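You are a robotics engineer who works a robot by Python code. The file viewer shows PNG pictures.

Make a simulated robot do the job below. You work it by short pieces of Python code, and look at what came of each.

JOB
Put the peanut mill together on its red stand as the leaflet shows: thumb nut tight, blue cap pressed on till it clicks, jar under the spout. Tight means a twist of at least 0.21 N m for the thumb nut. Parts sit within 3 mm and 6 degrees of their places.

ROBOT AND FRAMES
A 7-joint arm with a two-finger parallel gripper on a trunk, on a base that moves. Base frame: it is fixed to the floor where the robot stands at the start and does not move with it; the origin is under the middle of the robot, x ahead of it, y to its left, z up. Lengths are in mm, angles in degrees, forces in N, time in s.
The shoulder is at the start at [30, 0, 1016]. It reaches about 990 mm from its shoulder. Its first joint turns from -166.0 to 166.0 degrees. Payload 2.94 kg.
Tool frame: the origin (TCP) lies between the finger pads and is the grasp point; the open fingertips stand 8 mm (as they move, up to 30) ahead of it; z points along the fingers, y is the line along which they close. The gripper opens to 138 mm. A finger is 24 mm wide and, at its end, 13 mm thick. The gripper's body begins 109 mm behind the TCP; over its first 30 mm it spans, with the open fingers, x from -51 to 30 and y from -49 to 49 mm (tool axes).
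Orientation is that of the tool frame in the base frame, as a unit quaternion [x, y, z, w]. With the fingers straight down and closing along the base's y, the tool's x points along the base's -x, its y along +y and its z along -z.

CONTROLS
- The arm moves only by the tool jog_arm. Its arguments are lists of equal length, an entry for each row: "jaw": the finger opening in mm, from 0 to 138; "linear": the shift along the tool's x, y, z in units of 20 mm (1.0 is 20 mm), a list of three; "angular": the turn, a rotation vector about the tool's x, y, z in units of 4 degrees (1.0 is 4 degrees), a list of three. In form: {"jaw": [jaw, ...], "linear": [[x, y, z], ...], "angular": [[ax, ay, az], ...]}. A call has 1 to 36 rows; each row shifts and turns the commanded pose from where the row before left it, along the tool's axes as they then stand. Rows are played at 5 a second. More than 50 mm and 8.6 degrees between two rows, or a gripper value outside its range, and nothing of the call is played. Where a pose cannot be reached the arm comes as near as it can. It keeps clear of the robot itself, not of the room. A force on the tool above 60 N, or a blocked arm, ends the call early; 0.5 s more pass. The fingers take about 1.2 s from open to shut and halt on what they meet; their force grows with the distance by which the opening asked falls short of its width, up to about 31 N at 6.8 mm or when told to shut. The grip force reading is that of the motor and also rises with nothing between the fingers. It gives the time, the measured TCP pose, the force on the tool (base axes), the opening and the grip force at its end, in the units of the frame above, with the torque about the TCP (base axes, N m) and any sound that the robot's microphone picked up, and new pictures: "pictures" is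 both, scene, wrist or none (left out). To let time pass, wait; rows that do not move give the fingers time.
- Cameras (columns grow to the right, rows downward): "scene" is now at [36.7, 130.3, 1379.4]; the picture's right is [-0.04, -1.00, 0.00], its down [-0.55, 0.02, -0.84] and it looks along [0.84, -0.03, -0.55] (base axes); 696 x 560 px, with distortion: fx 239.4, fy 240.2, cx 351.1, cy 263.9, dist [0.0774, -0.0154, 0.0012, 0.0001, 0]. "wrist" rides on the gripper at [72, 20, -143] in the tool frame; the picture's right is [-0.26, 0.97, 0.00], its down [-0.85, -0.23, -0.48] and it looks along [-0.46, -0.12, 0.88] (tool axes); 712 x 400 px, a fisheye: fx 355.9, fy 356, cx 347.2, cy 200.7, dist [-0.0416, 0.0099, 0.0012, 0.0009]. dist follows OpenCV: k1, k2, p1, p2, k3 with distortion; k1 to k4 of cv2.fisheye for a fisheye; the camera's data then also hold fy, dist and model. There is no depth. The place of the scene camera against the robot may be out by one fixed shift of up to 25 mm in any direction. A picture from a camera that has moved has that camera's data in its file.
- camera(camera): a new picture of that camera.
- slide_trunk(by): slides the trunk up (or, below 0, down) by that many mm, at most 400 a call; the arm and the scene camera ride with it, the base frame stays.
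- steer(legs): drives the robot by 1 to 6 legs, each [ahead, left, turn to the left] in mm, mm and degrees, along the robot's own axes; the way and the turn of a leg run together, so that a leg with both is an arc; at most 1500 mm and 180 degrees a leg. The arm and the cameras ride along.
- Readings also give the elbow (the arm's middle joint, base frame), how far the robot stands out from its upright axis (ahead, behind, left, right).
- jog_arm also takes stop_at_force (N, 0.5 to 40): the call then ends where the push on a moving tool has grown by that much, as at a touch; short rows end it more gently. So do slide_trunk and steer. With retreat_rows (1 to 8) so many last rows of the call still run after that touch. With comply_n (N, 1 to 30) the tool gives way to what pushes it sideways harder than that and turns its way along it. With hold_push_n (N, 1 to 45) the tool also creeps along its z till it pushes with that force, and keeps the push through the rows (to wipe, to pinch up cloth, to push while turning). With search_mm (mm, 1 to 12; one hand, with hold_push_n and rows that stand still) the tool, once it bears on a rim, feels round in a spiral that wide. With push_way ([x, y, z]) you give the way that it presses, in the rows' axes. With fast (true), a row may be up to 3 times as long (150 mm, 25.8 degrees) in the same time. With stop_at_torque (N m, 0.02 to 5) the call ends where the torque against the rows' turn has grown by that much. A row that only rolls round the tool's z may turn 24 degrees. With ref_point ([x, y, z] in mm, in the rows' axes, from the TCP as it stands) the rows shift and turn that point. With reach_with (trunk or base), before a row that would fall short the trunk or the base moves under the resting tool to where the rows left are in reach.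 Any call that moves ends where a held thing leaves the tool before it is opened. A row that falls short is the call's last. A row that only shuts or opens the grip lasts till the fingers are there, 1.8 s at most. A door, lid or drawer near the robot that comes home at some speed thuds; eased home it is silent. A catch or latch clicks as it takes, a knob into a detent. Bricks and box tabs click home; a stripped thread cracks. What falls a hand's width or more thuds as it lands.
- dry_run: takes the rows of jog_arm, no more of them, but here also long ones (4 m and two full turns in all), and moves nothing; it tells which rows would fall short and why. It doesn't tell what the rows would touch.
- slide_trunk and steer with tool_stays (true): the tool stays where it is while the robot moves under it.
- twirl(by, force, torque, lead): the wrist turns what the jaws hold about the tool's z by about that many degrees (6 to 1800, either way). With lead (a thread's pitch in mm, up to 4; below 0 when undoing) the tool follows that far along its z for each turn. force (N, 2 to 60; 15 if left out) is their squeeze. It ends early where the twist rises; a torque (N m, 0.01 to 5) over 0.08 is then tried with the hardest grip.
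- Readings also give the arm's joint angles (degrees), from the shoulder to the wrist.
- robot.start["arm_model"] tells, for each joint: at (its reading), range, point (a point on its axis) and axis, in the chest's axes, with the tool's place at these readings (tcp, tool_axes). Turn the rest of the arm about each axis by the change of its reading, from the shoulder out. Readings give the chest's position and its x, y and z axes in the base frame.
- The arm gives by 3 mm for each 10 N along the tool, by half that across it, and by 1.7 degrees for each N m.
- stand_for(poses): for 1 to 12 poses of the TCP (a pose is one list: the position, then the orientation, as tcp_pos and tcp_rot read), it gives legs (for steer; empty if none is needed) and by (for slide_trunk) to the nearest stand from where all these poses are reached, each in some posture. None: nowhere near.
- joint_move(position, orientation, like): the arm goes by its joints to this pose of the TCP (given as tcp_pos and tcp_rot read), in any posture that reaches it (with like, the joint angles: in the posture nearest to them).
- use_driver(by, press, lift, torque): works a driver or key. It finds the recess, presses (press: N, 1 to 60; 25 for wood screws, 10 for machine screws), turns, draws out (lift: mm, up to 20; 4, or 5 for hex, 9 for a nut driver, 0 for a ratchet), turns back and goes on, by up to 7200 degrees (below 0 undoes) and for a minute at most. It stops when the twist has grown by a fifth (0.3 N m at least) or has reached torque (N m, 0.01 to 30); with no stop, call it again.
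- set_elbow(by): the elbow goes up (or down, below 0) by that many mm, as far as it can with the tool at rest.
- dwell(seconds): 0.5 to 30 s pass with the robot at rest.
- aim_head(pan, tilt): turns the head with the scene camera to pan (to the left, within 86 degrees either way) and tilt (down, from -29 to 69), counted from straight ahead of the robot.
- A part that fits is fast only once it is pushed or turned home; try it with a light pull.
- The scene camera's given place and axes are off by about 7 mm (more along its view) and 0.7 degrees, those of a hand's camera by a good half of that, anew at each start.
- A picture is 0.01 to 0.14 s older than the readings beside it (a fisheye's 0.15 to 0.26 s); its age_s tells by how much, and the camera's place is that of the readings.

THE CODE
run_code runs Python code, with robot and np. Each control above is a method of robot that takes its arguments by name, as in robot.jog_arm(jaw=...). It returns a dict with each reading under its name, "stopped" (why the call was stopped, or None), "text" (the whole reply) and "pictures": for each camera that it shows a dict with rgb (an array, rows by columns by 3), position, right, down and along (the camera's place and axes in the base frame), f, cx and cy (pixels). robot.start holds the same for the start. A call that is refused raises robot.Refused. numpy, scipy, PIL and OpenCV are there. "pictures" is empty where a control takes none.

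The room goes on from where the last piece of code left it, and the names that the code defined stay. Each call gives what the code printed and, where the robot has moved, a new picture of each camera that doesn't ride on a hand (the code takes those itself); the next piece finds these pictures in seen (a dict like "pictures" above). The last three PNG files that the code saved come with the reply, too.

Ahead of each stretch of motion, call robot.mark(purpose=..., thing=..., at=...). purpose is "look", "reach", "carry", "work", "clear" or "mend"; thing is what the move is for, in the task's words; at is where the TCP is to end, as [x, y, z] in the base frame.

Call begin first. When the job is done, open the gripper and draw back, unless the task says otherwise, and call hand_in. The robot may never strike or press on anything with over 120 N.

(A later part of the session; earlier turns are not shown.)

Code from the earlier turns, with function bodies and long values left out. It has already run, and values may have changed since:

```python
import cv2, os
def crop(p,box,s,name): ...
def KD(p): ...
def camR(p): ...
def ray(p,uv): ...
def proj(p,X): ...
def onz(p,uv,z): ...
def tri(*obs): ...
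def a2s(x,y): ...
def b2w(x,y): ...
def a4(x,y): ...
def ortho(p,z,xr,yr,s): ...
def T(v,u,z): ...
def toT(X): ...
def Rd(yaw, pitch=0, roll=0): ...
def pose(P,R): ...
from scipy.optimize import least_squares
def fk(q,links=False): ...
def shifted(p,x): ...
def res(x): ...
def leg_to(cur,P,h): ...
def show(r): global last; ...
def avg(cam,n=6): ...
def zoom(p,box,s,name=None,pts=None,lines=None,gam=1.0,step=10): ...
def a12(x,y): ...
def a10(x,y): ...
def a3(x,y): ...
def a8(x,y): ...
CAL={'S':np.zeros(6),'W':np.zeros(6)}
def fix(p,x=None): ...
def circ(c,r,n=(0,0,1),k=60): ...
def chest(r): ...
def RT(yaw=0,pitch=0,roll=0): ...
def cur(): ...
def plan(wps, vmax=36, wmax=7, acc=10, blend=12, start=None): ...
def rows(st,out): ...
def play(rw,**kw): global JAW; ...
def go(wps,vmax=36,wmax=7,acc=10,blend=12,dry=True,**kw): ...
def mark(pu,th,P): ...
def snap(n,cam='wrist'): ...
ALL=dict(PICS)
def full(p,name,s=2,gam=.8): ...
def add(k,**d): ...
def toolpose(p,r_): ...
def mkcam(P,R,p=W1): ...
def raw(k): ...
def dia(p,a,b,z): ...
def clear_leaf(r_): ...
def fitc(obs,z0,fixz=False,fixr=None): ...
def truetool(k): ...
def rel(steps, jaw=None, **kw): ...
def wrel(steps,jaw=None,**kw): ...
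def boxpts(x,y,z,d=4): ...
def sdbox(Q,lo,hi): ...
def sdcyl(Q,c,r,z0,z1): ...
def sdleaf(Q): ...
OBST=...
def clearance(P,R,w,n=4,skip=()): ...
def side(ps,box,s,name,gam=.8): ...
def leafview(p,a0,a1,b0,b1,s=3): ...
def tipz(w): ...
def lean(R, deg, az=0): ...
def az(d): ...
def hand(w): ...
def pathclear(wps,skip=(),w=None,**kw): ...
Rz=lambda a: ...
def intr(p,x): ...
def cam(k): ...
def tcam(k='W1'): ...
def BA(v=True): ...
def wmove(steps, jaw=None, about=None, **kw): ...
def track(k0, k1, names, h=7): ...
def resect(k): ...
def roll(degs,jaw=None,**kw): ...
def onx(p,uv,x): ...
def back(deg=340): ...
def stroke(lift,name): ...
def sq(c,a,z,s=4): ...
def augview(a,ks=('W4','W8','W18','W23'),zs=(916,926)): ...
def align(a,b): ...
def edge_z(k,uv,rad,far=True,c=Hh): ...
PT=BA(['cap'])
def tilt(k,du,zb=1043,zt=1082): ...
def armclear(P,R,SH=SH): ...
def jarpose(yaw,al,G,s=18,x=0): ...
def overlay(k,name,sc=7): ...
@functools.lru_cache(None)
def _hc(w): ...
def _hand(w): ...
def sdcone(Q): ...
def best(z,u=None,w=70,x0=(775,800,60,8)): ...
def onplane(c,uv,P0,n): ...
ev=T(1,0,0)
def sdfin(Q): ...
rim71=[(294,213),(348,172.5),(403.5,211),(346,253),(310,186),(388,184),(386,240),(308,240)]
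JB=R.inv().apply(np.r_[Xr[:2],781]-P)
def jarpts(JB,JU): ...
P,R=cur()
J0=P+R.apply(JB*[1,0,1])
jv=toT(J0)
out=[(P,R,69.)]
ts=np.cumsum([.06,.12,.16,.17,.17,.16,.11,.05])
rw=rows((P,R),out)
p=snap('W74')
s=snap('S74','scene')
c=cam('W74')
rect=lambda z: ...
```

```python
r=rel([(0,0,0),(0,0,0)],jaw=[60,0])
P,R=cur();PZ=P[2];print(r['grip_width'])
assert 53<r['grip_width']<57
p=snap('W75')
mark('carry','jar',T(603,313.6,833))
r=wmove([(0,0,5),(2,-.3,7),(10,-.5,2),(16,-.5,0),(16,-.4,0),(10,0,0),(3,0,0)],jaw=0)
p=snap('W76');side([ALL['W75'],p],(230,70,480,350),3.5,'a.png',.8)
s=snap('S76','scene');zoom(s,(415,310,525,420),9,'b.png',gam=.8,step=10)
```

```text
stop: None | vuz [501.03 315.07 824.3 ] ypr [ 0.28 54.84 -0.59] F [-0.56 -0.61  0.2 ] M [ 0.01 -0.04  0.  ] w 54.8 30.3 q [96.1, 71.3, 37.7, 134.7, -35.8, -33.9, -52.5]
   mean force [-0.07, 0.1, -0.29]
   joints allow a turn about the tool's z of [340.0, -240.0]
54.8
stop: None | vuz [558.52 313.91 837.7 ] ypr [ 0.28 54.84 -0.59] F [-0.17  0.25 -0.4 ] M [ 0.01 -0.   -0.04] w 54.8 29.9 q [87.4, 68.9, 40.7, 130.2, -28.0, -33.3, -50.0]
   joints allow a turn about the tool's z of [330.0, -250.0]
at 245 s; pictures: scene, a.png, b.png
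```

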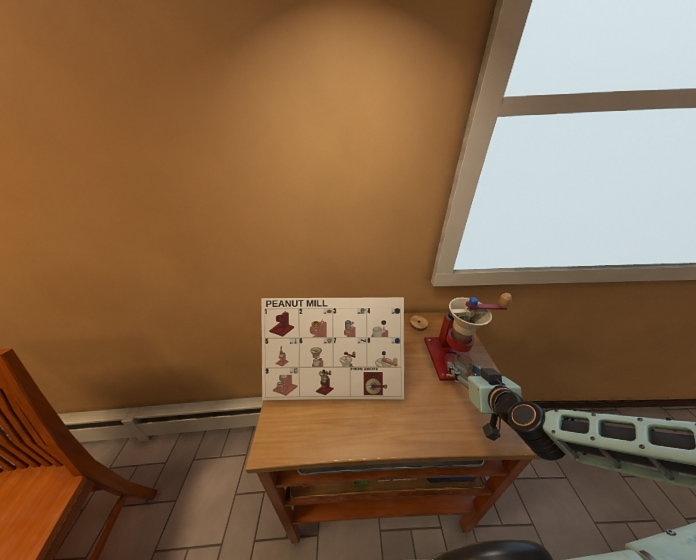

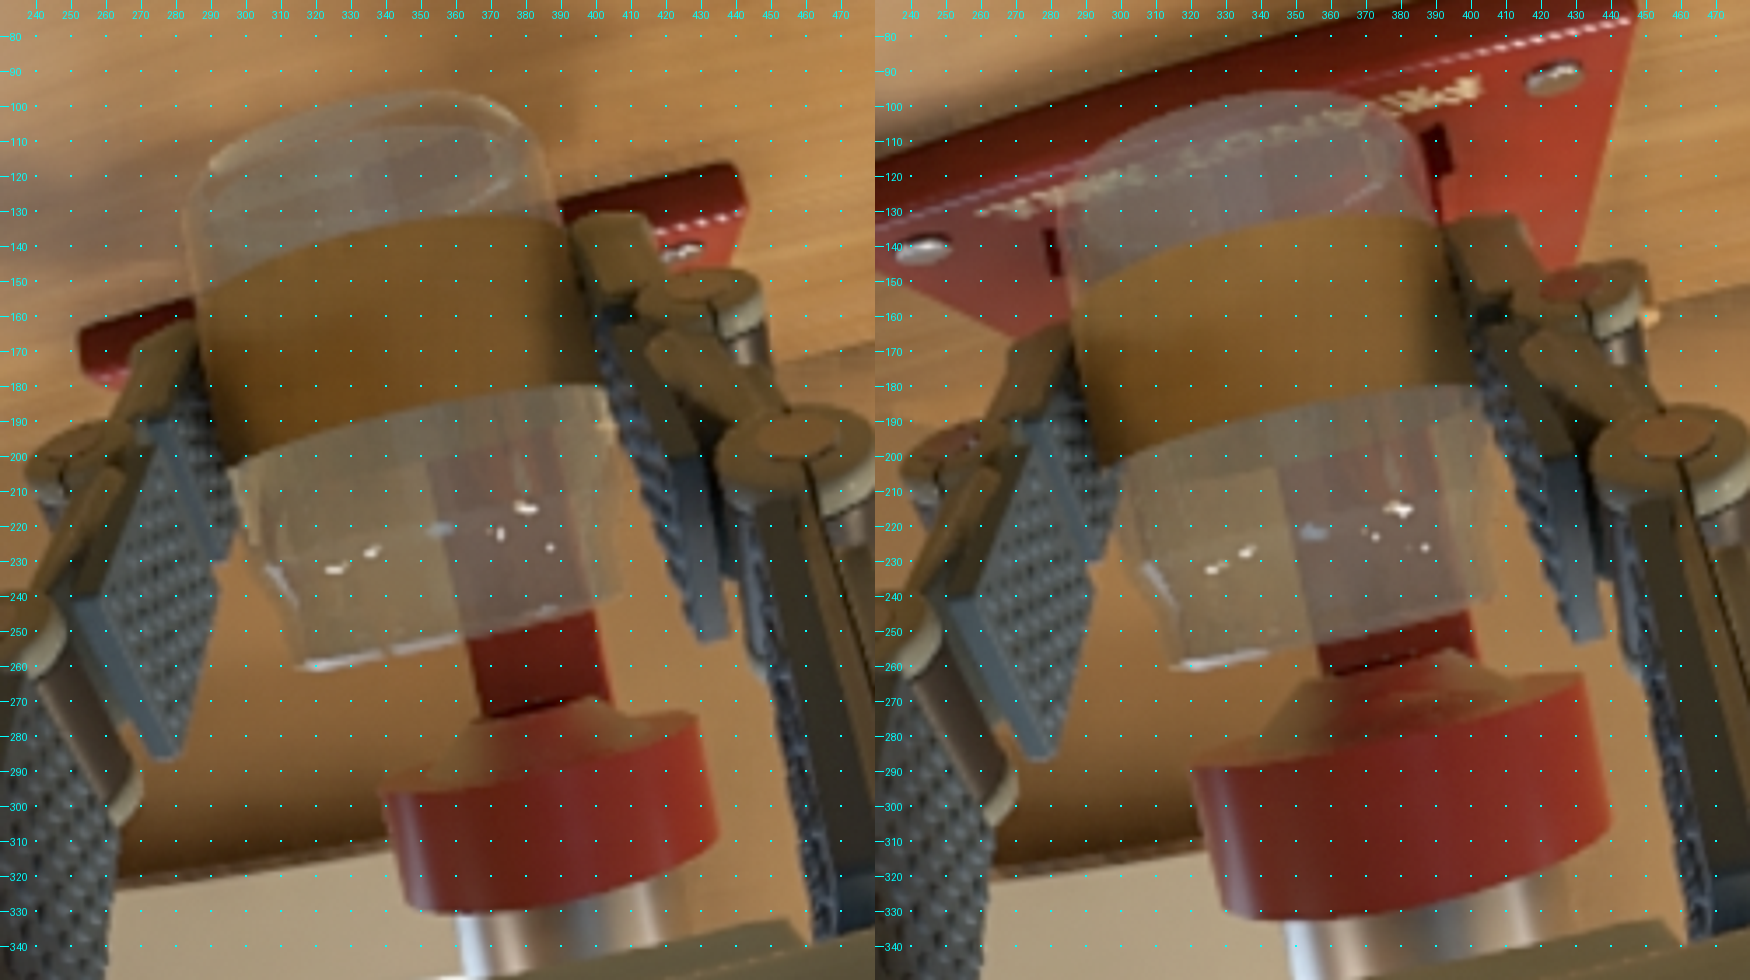

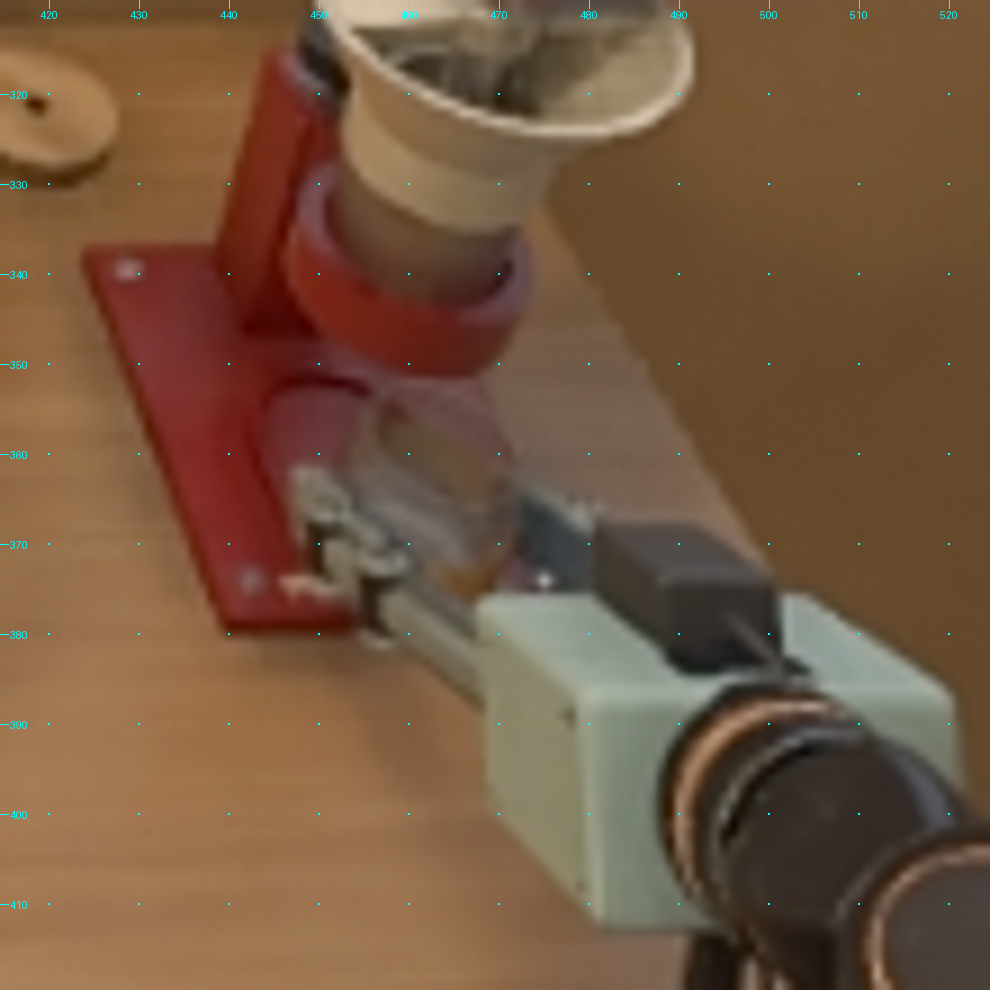

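```python
c=cam('W76')
pv=lambda uv,v,c=c:toT(onplane(c,uv,T(v,0,0),ev))
print('screws',pv((243.5,141),572.1),pv((423.5,92),570.5))
print('posts outer',pv((277.7,135.5),586),pv((392.3,105),585),'top',pv((280,149),586),pv((394.8,119),585))
print('jar',pv((287,155),576),pv((391.5,135),576),pv((294.5,202),576),pv((402,180),576))
print('ring',pv((320.5,289),620),pv((432,262),620),'spout',pv((356,263),620),pv((396,255),620))
zoom(ALL['W76'],(260,85,415,215),8,'a.png',gam=.7)
```

```text
screws [572.1  261.93 793.59] [570.5  364.39 793.4 ]
posts outer [586.   278.43 791.23] [585.   347.34 791.34] top [586.   278.41 799.77] [585.   346.59 799.88]
jar [576.   284.73 807.5 ] [576.   342.15 811.1 ] [576.   283.96 833.81] [576.   341.74 835.68]
ring [620.   276.65 886.46] [620.   350.44 884.26] spout [620.   303.13 874.29] [620.   329.07 874.72]
at 245 s; pictures: a.png
```

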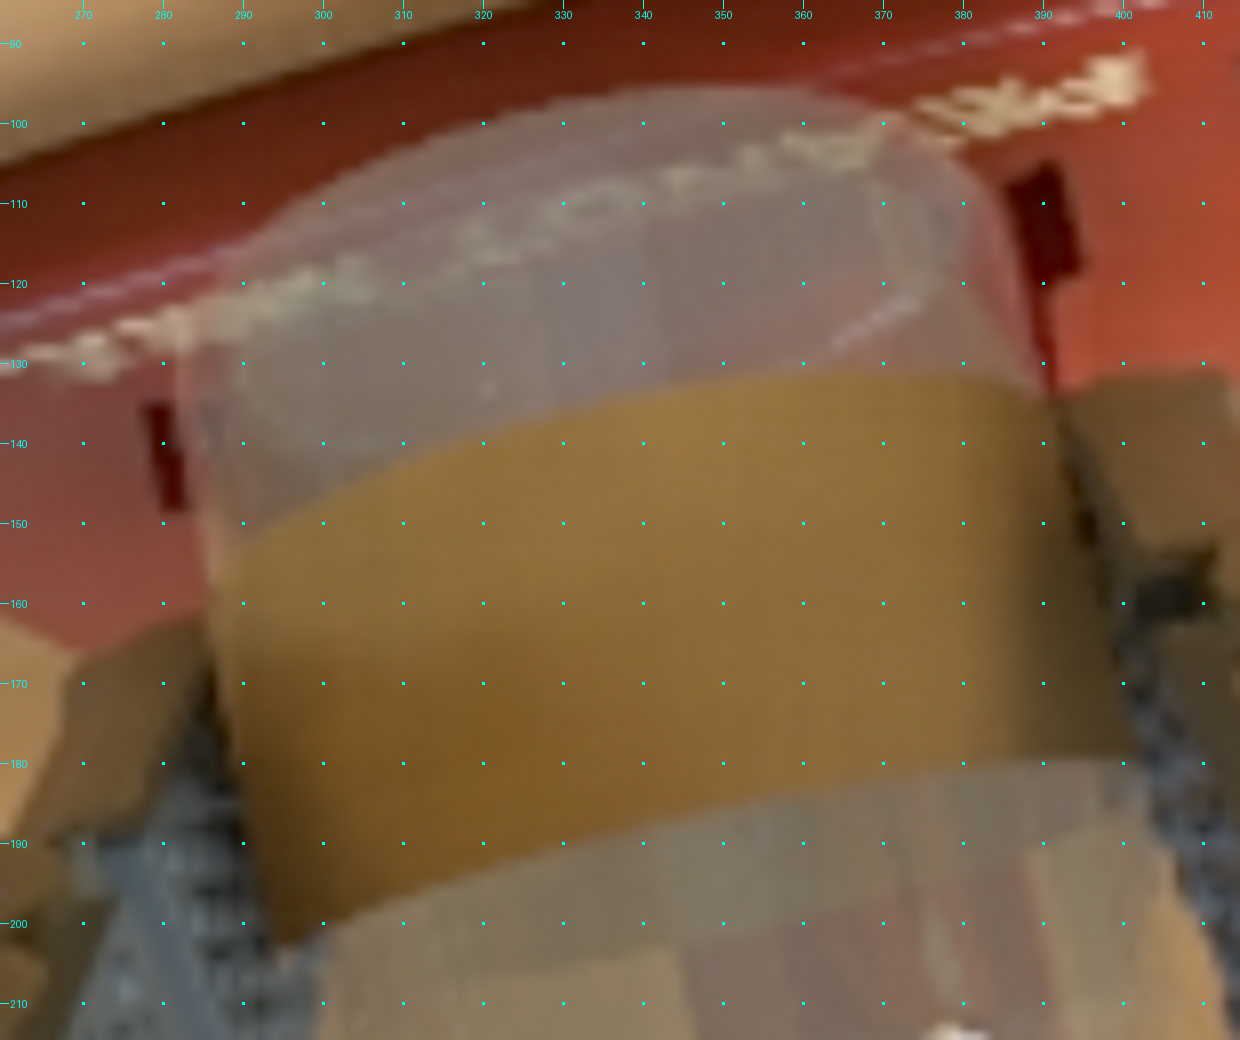

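```python
P,R=cur();OBST.pop('jar',None);print(clearance(P+T(46,0,-5.4),R,55,4))
r=wmove([(5,0,-.8),(5,0,-.8),(5,0,-.8),(5,0,-.5),(5,0,0),(5,0,0),(4,0,0),(3,0,0)]+[(1.5,0,0)]*8,stop_at_force=2.5)
p=snap('W77');side([ALL['W76'],p],(230,40,480,350),3.2,'a.png',.8)
s=snap('S77','scene');zoom(s,(415,310,525,420),9,'b.png',gam=.8,step=10)
```

```text
[(8.0, 'f-', 'ring'), (8.3, 'f+', 'ring'), (13.7, 'f+', 'plate'), (14.1, 'f-', 'plate')]
stop: stopped in row 6: the force on the tool changed by as much as was asked; the commanded pose now lies on the row's line, as far along as the tool got | vuz [577.9  313.43 835.9 ] ypr [ 0.34 54.92 -0.46] F [ 0.22  0.03 -0.5 ] M [ 0.01 -0.01  0.02] w 54.8 30.0 q [84.4, 69.3, 41.0, 127.6, -26.3, -33.1, -49.4]
   joints allow a turn about the tool's z of [330.0, -250.0]
   stopped in row 6 the force on the tool changed by as much as was asked; the commanded pose now lies on the row's line, as far along as the tool got
at 247 s; pictures: scene, a.png, b.png
```

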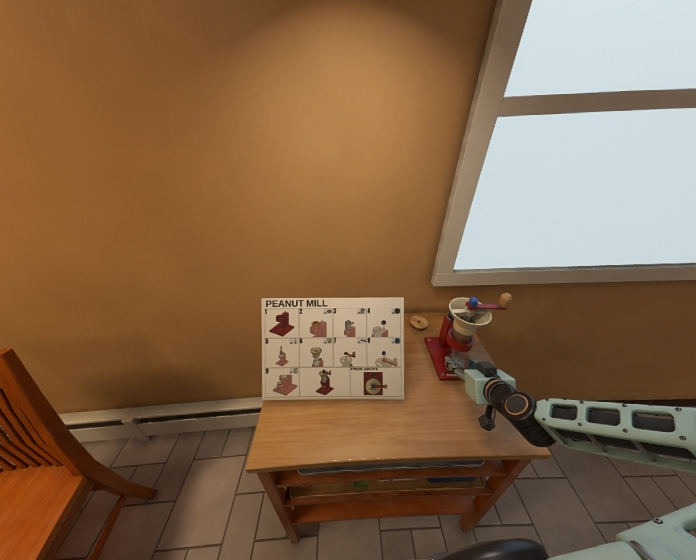

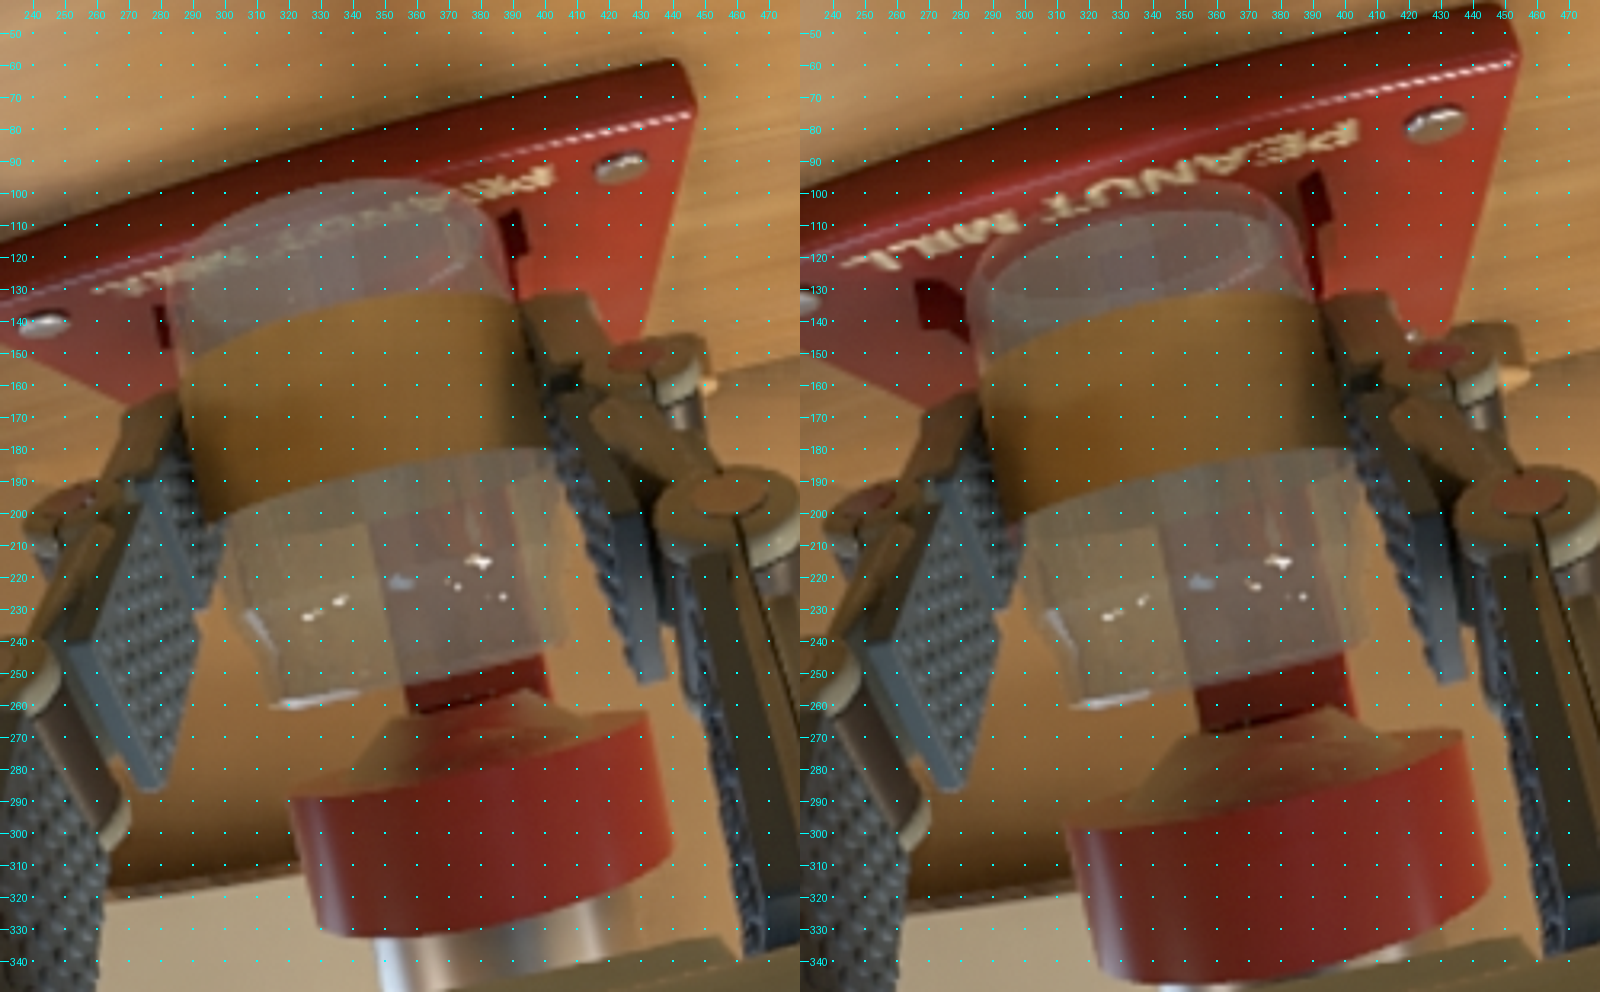

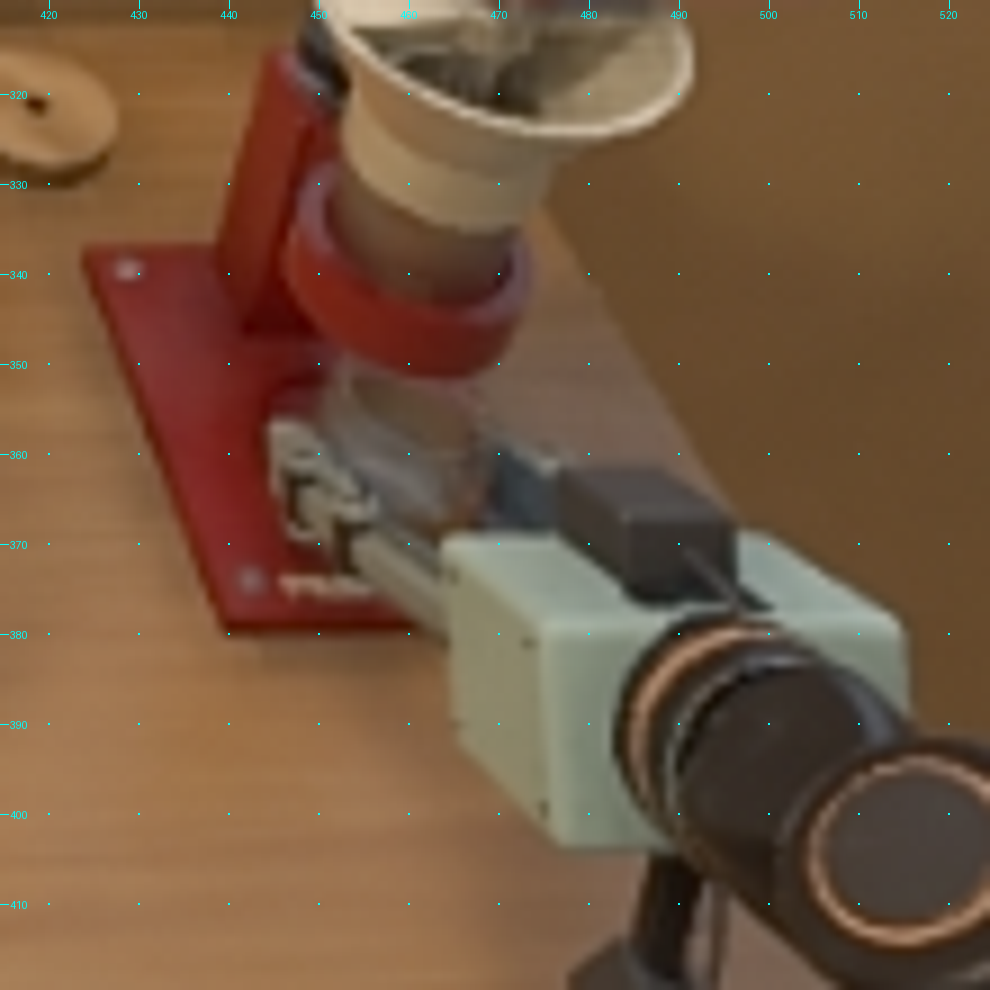

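```python
r=wmove([(2,0,1),(4,0,.5),(5,0,0),(4,0,0),(3,0,0)]+[(1.5,0,0)]*8,stop_at_force=3)
p=snap('W78');side([ALL['W77'],p],(210,30,480,350),3,'a.png',.8)
s=snap('S78','scene');zoom(s,(415,310,525,420),9,'b.png',gam=.8,step=10)
```

```text
stop: stopped in row 13: the force on the tool changed by as much as was asked; the commanded pose now lies on the row's line, as far along as the tool got | vuz [606.28 314.95 836.6 ] ypr [ 0.2  54.81 -0.42] F [-0.94 -0.02 -1.2 ] M [ 0.02  0.04 -0.03] w 54.8 29.5 q [80.2, 69.3, 41.4, 124.2, -23.5, -32.2, -48.5]
   joints allow a turn about the tool's z of [320.0, -260.0]
   stopped in row 13 the force on the tool changed by as much as was asked; the commanded pose now lies on the row's line, as far along as the tool got
at 250 s; pictures: scene, a.png, b.png
```

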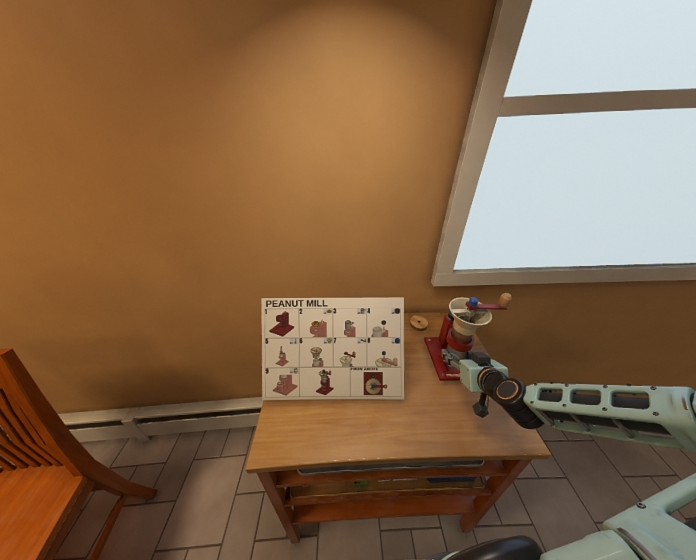

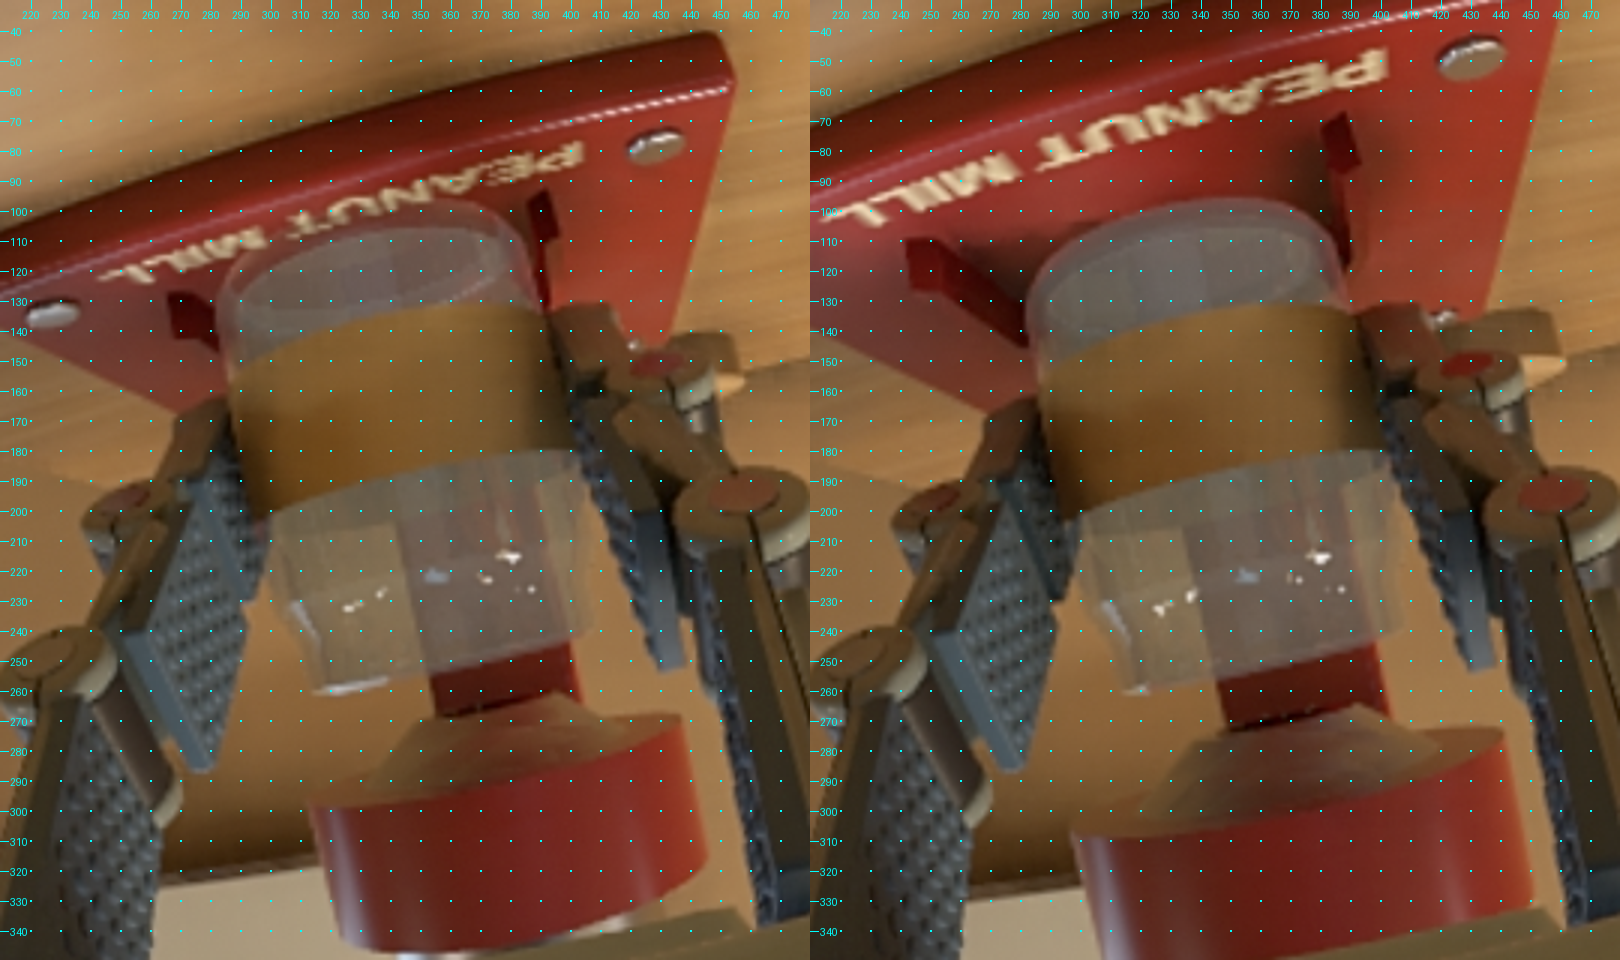

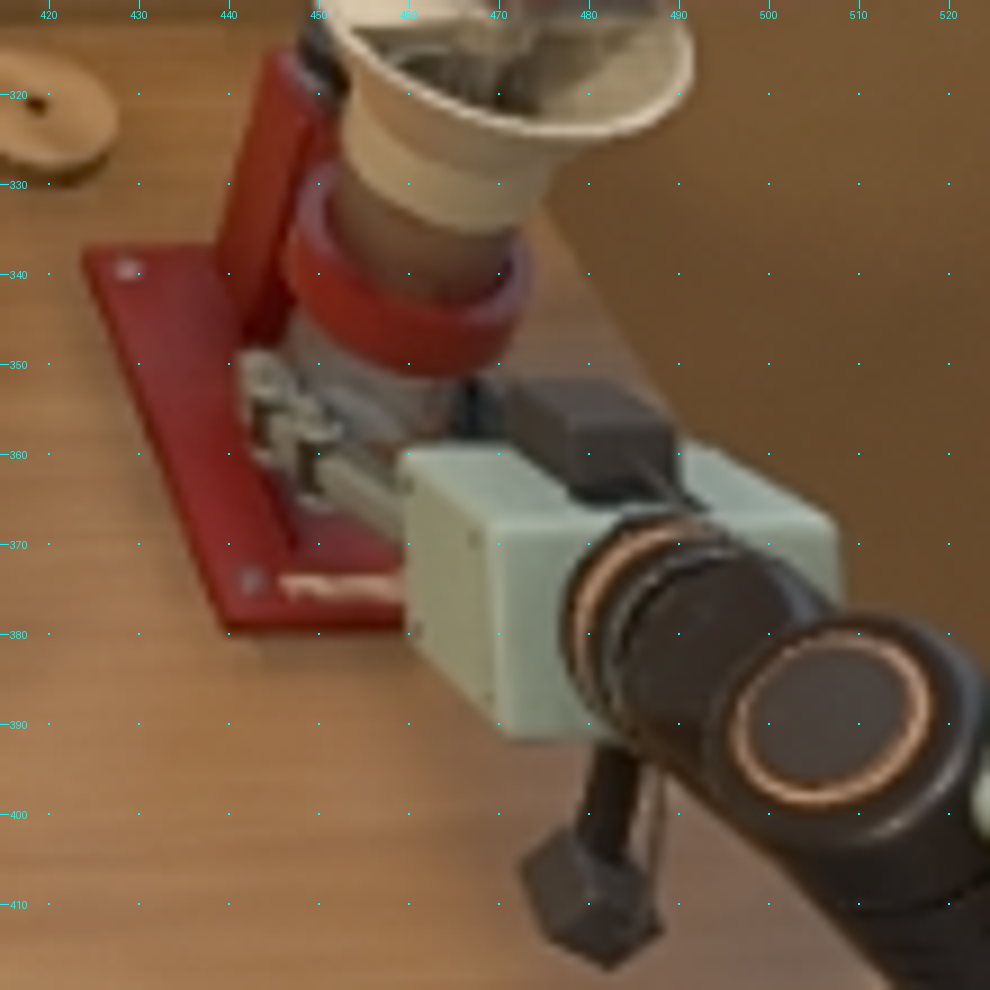

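```python
full(ALL['W78'],'a.png')
zoom(ALL['W73'],(305,200,465,330),7,'b.png',gam=.7)
zoom(ALL['W78'],(170,30,460,160),5,'c.png',gam=.7)
c=cam('W78')
for n in ('sFR','sFL','sBL','casing','lBR'): print(n,proj(c,PT[n]))
```

```text
sFR [194.95 113.4 ]
sFL [427.17  44.  ]
sBL [418.43 133.26]
casing [415.32 303.45]
lBR [719.29 -68.7 ]
at 250 s; pictures: a.png, b.png, c.png
```

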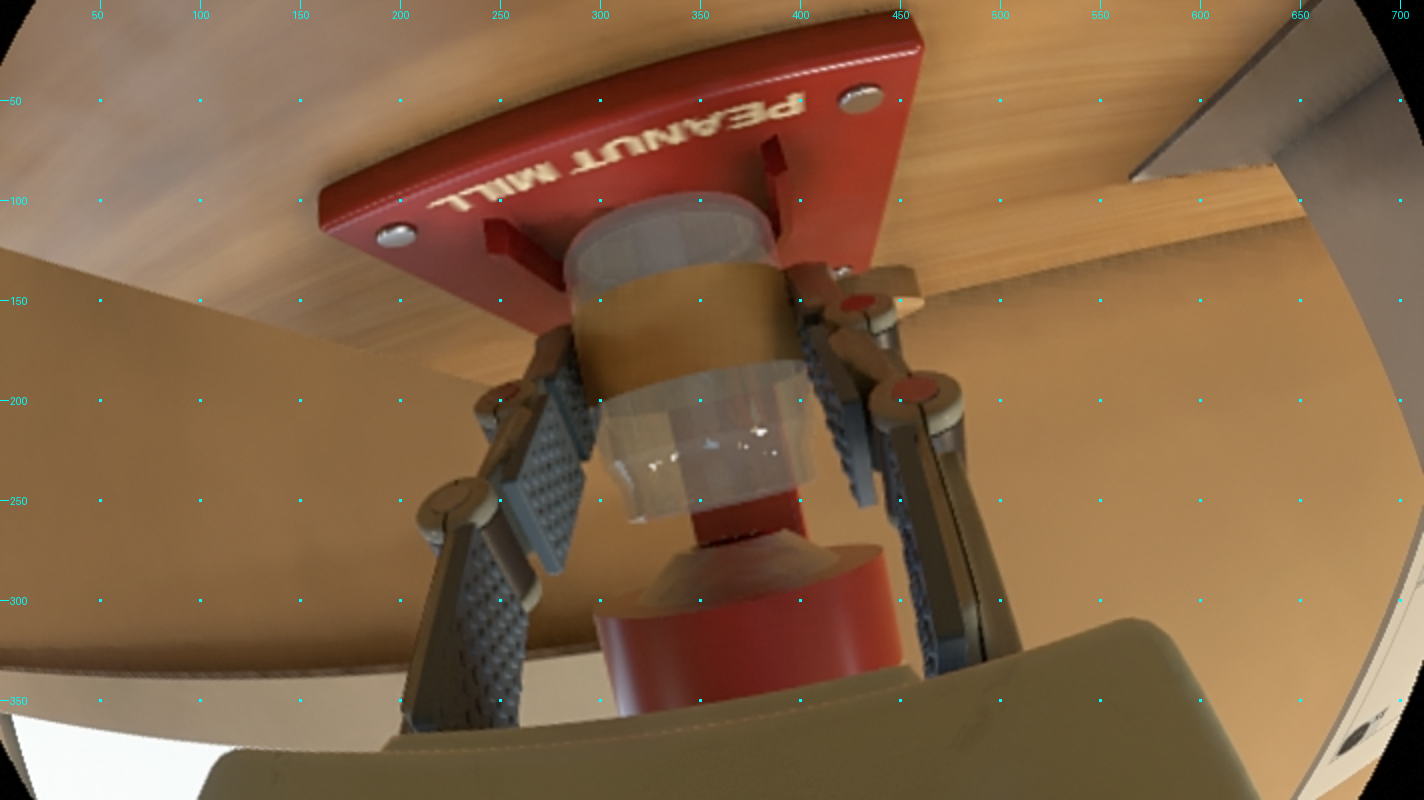

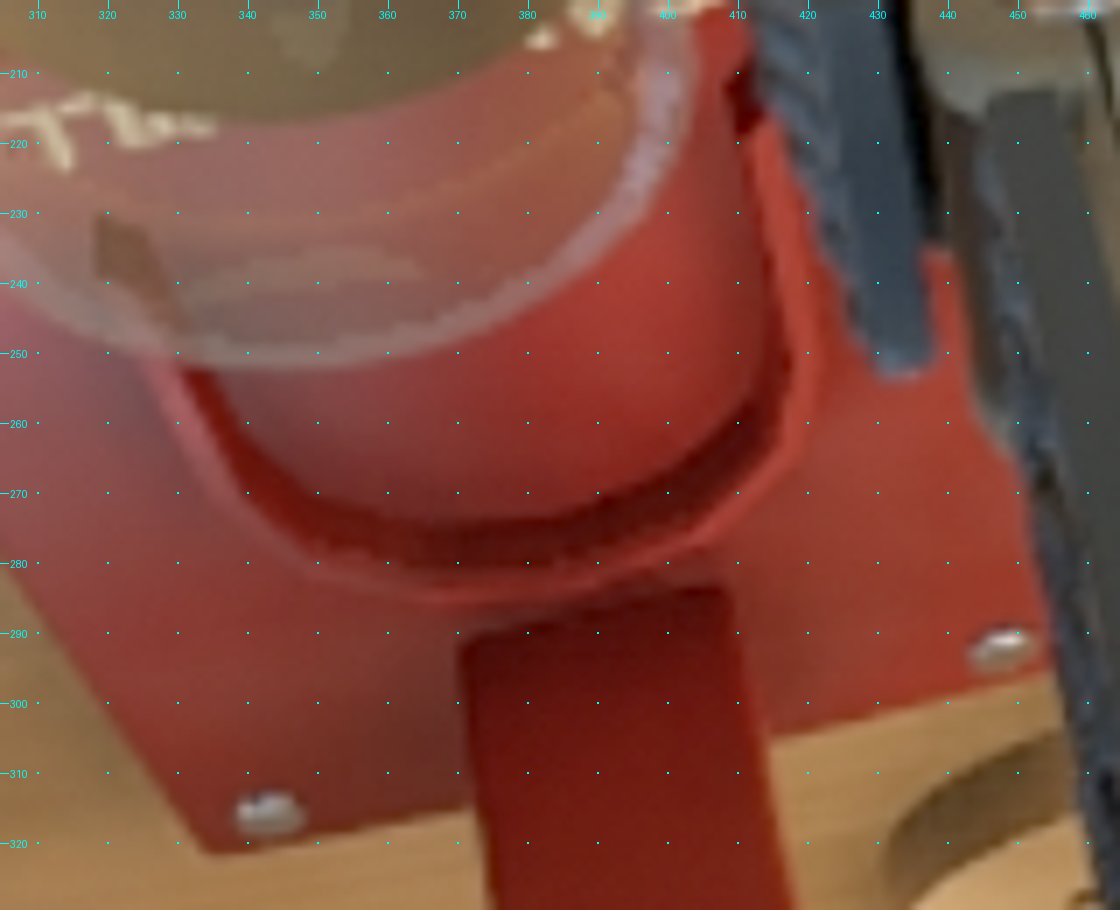

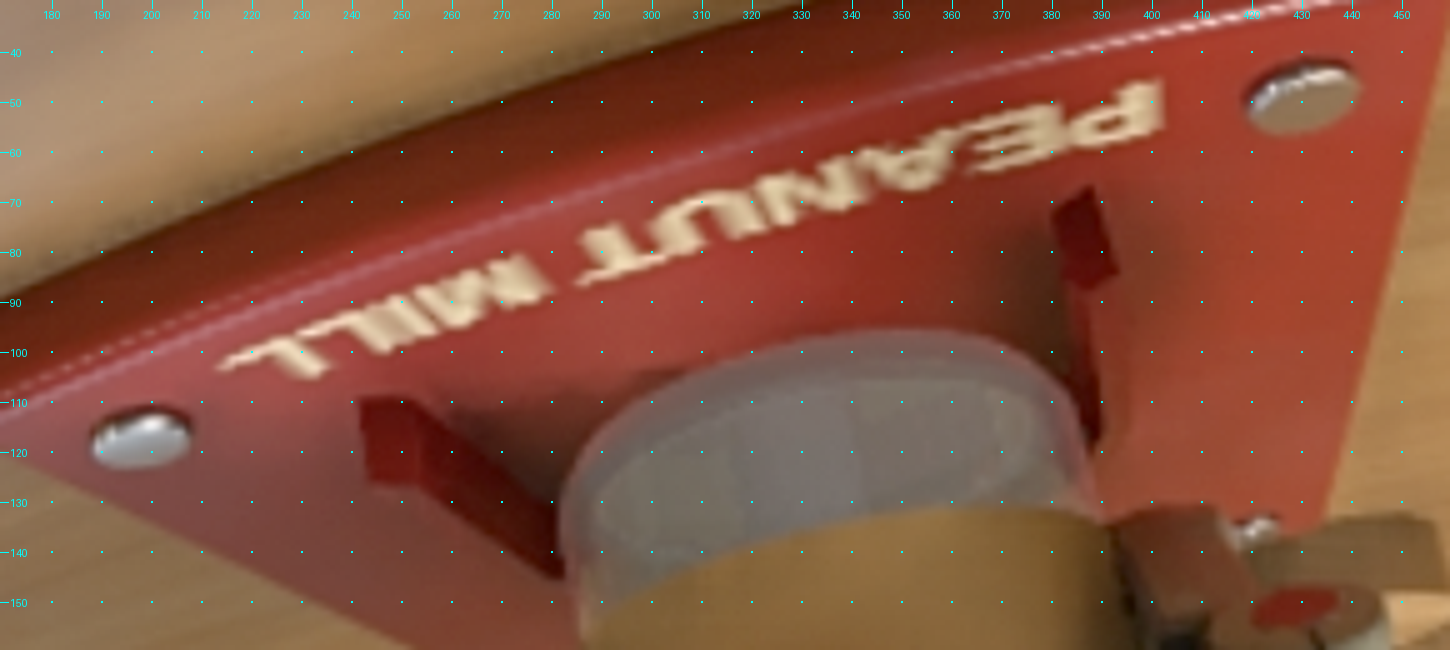

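```python
def local(k,obs,rw_=.15):
    X=np.array([PT[n] for n in obs]);UV=np.array(list(obs.values()),float);r0=raw(k)
    s=least_squares(lambda d:np.r_[(proj(fix(r0,CAL['W']+d),X)-UV).ravel()/.5,d/[5,5,5,rw_,rw_,rw_]],np.zeros(6))
    c=fix(r0,CAL['W']+s.x);print(k,'shift',toT(c['position']-cam(k)['position']),s.x[3:],'res',np.abs(s.fun[:-6]*.5).max().round(2));return c
def axis(c,a,b,r):
    # the axis of an upright cylinder from a point on each of its two outlines
    d=[toT(ray(c,np.array(q,float))*1000)[:2] for q in (a,b)];an=[np.arctan2(x[1],x[0]) for x in d];D=r/np.sin(abs(an[1]-an[0])/2);m=np.mean(an)
    return (toT(c['position'])[:2]+D*np.array([np.cos(m),np.sin(m)])).round(2)
c73=local('W73',dict(sBR=(343,315.8),sBL=(447.7,292.3)))
fitc([(c73,[(339,262),(350,270.7),(360,273.5),(375,274),(390,271),(402,265),(411,256.5),(414,246)])],788.5,fixz=True)
fitc([(c73,[(334,259.5),(340,269),(350,277.5),(365,281.7),(380,281.3),(392,278.5),(405,273),(414,264),(417.3,252)])],796.5,fixz=True)
print('jar in W73');fitc([(c73,rim71)],778.5+72,fixz=True)
c78=local('W78',dict(sFR=(198,117.5),sFL=(430,49.7),sBL=(420.5,135.7)))
print('jar',[axis(c78,(286.5,155),(391.5,135),rr) for rr in (28,28.4)],axis(c78,(294,201),(402,180),28.4))
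print('ring',[axis(c78,(297.3,309),(441,274),rr) for rr in (36,37,37.5)])
c76=local('W76',dict(sFR=(243.5,141),sFL=(423.5,92)))
print('ring',[axis(c76,(320.5,289),(432,262),rr) for rr in (36,37,37.5)])
print('posts',[toT(onz(c78,np.array(q),788.5)).round(1) for q in ((241.3,109),(251.5,109),(379.7,71),(388,66.5))])
```

```text
W73 shift [-1.07 -0.69 -1.01] [ 0.   -0.01 -0.02] res 0.16
circle [619.8  313.17 788.5 ] dia 61.16 rms 0.2
circle [618.6  313.85 796.5 ] dia 63.33 rms 0.67
jar in W73
circle [515.23 314.92 850.5 ] dia 49.19 rms 0.33
W78 shift [-1.41 -0.45 -2.08] [-0.05 -0.07 -0.05] res 0.39
jar [array([621.13, 314.46]), array([623.69, 314.16])] [623.01 313.71]
ring [array([614.82, 314.22]), array([619.62, 313.63]), array([622.02, 313.34])]
W76 shift [-3.32  0.23 -1.69] [ 0.01 -0.01  0.02] res 0.09
ring [array([615.1 , 314.43]), array([621.31, 313.85]), array([624.41, 313.56])]
posts [array([582.7, 278.4, 788.5]), array([586.2, 282.1, 788.5]), array([584.4, 343.4, 788.5]), array([581.8, 347.3, 788.5])]
at 250 s; pictures: none, as the robot has not moved
```

```python
r=wmove([(-1.4,-.4,0),(-.8,-.2,-.4),(0,0,-1),(0,0,-1),(0,0,-1),(0,0,-1)],stop_at_force=2.5)
p=snap('W79');side([ALL['W78'],p],(180,30,460,350),3,'a.png',.8)
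def tr(k0,k1,uv,h=12):
    g=lambda k:cv2.cvtColor(ALL[k]['rgb'],cv2.COLOR_RGB2GRAY).astype('f4');s=8
    A=cv2.resize(cv2.getRectSubPix(g(k0),(2*h+1,)*2,tuple(map(float,uv))),None,fx=s,fy=s,interpolation=cv2.INTER_CUBIC)
    B_=cv2.resize(cv2.getRectSubPix(g(k1),(2*h+21,)*2,tuple(map(float,uv))),None,fx=s,fy=s,interpolation=cv2.INTER_CUBIC)
    _,mx,_,loc=cv2.minMaxLoc(cv2.matchTemplate(B_,A,cv2.TM_CCOEFF_NORMED));return tuple(np.array(uv)+np.array(loc)/s-10)
o=dict(sFR=tr('W78','W79',(198,117.5)),sFL=tr('W78','W79',(430,49.7)));print(o)
c79=local('W79',o);c78b=local('W78',dict(sFR=(198,117.5),sFL=(430,49.7)))
for c_ in (c78b,c79):print('jar',axis(c_,(286.5,155),(391.5,135),28.2),toT(c_['position']))
```

```text
stop: stopped in row 6: the force on the tool changed by as much as was asked; the commanded pose now lies on the row's line, as far along as the tool got | vuz [604.17 312.71 836.6 ] ypr [ 0.28 54.84 -0.59] F [ 0.47 -0.17  0.5 ] M [ 0.03 -0.01 -0.03] w 54.8 30.2 q [80.6, 69.4, 41.4, 124.2, -24.0, -32.3, -48.4]
   joints allow a turn about the tool's z of [320.0, -260.0]
   stopped in row 6 the force on the tool changed by as much as was asked; the commanded pose now lies on the row's line, as far along as the tool got
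{'sFR': (np.float64(202.25), np.float64(118.75)), 'sFL': (np.float64(433.125), np.float64(52.2))}
W79 shift [-0.82  0.23 -2.29] [ 0.    0.02 -0.06] res 0.16
W78 shift [-1.5  -0.65 -1.97] [ 0.    0.02 -0.06] res 0.17
jar [622.32 314.44] [441.93 335.19 859.1 ]
jar [620.67 313.14] [440.25 334.12 858.39]
at 252 s; pictures: scene, a.png
```

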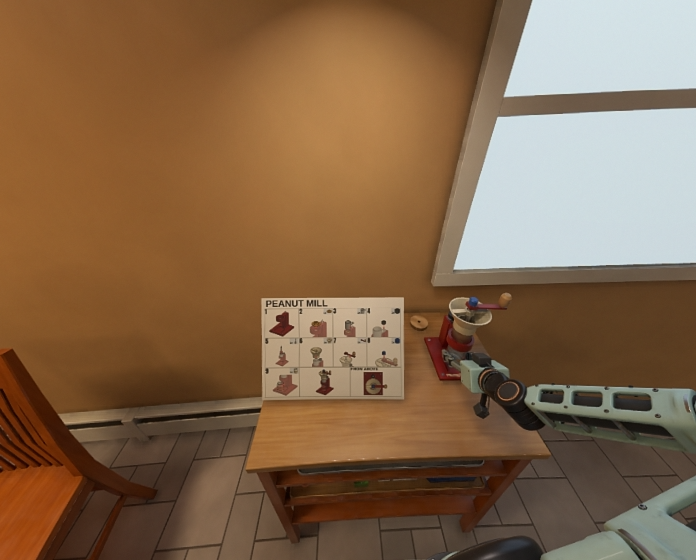

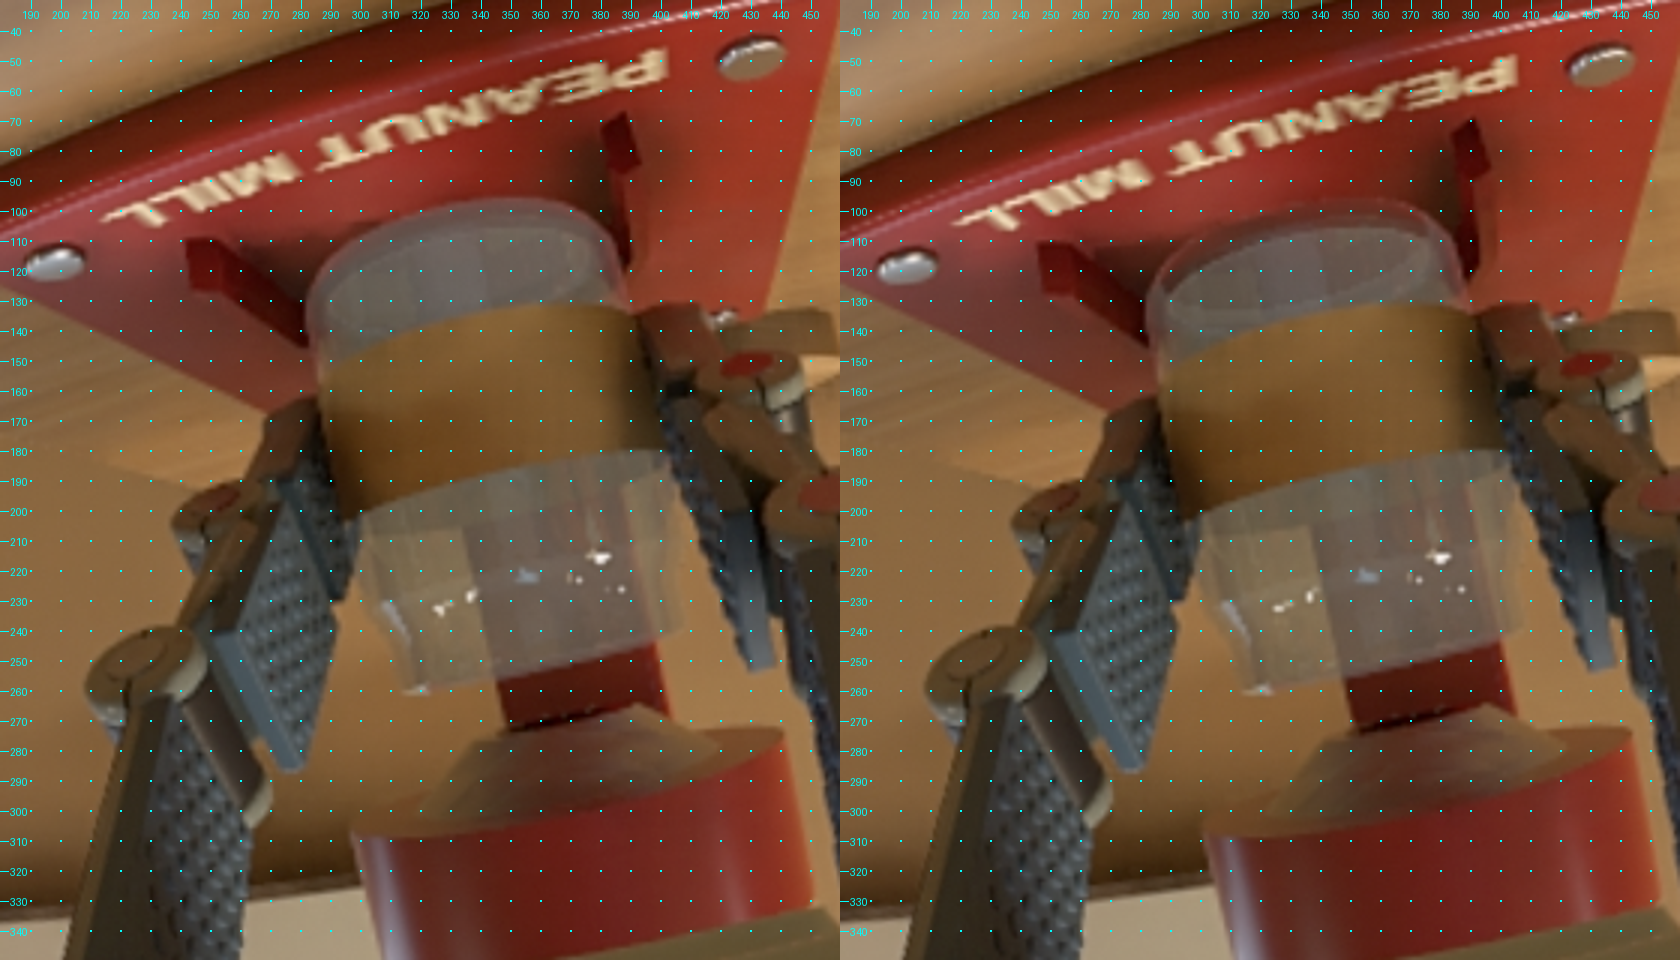

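```python
P,R=cur();OBST['jar']=lambda Q:np.minimum(sdcyl(Q,toT(P)[:2]+[17.5,0],28,790,852),sdcyl(Q,toT(P)[:2]+[17.5,0],25.3,790,865))
out=[(P,R,74.)]
for d,da in (((-4,0,2),0),((-15,0,8),0),((-35,0,19),1),((-60,0,36),3),((-85,0,57),6),((-104,0,77),9),((-114,0,90),11),((-117,0,94),12)):
    out.append((P+T(*d),lean(R,-da,0),74.))
print([clearance(a,b,74,1)[0] for a,b,_ in out]);print(toT(out[-1][1].apply([0,0,100])))
rw=rows((P,R),out);t=robot.dry_run(**rw)['text'];print(t);assert 'every row is in reach' in t and min(clearance(a,b,74,1)[0][0] for a,b,_ in out)>6
mark('clear','jar',out[-1][0])
r=play(rw)
p=snap('W80');full(p,'a.png')
s=snap('S80','scene');zoom(s,(400,280,530,400),8,'b.png',gam=.8,step=10)
```

```text
[(8.8, 'f+', 'jar'), (8.8, 'f+', 'jar'), (8.9, 'f+', 'jar'), (14.4, 'f+', 'jar'), (21.7, 'f+', 'ring'), (43.0, 'f+', 'ring'), (61.0, 'f+', 'ring'), (71.3, 'f+', 'ring'), (74.8, 'f+', 'ring')]
[ 67.99  -0.62 -73.33]
every row is in reach
stop: None | vuz [488.56 312.34 929.2 ] ypr [-0.03 42.93 -0.19] F [ 0.58  0.03 -0.2 ] M [0.01 0.01 0.01] w 73.8 0.1 q [97.3, 41.8, 50.6, 141.4, -22.3, -15.3, -38.9]
   joints allow a turn about the tool's z of [330.0, -190.0]
at 255 s; pictures: scene, a.png, b.png
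```

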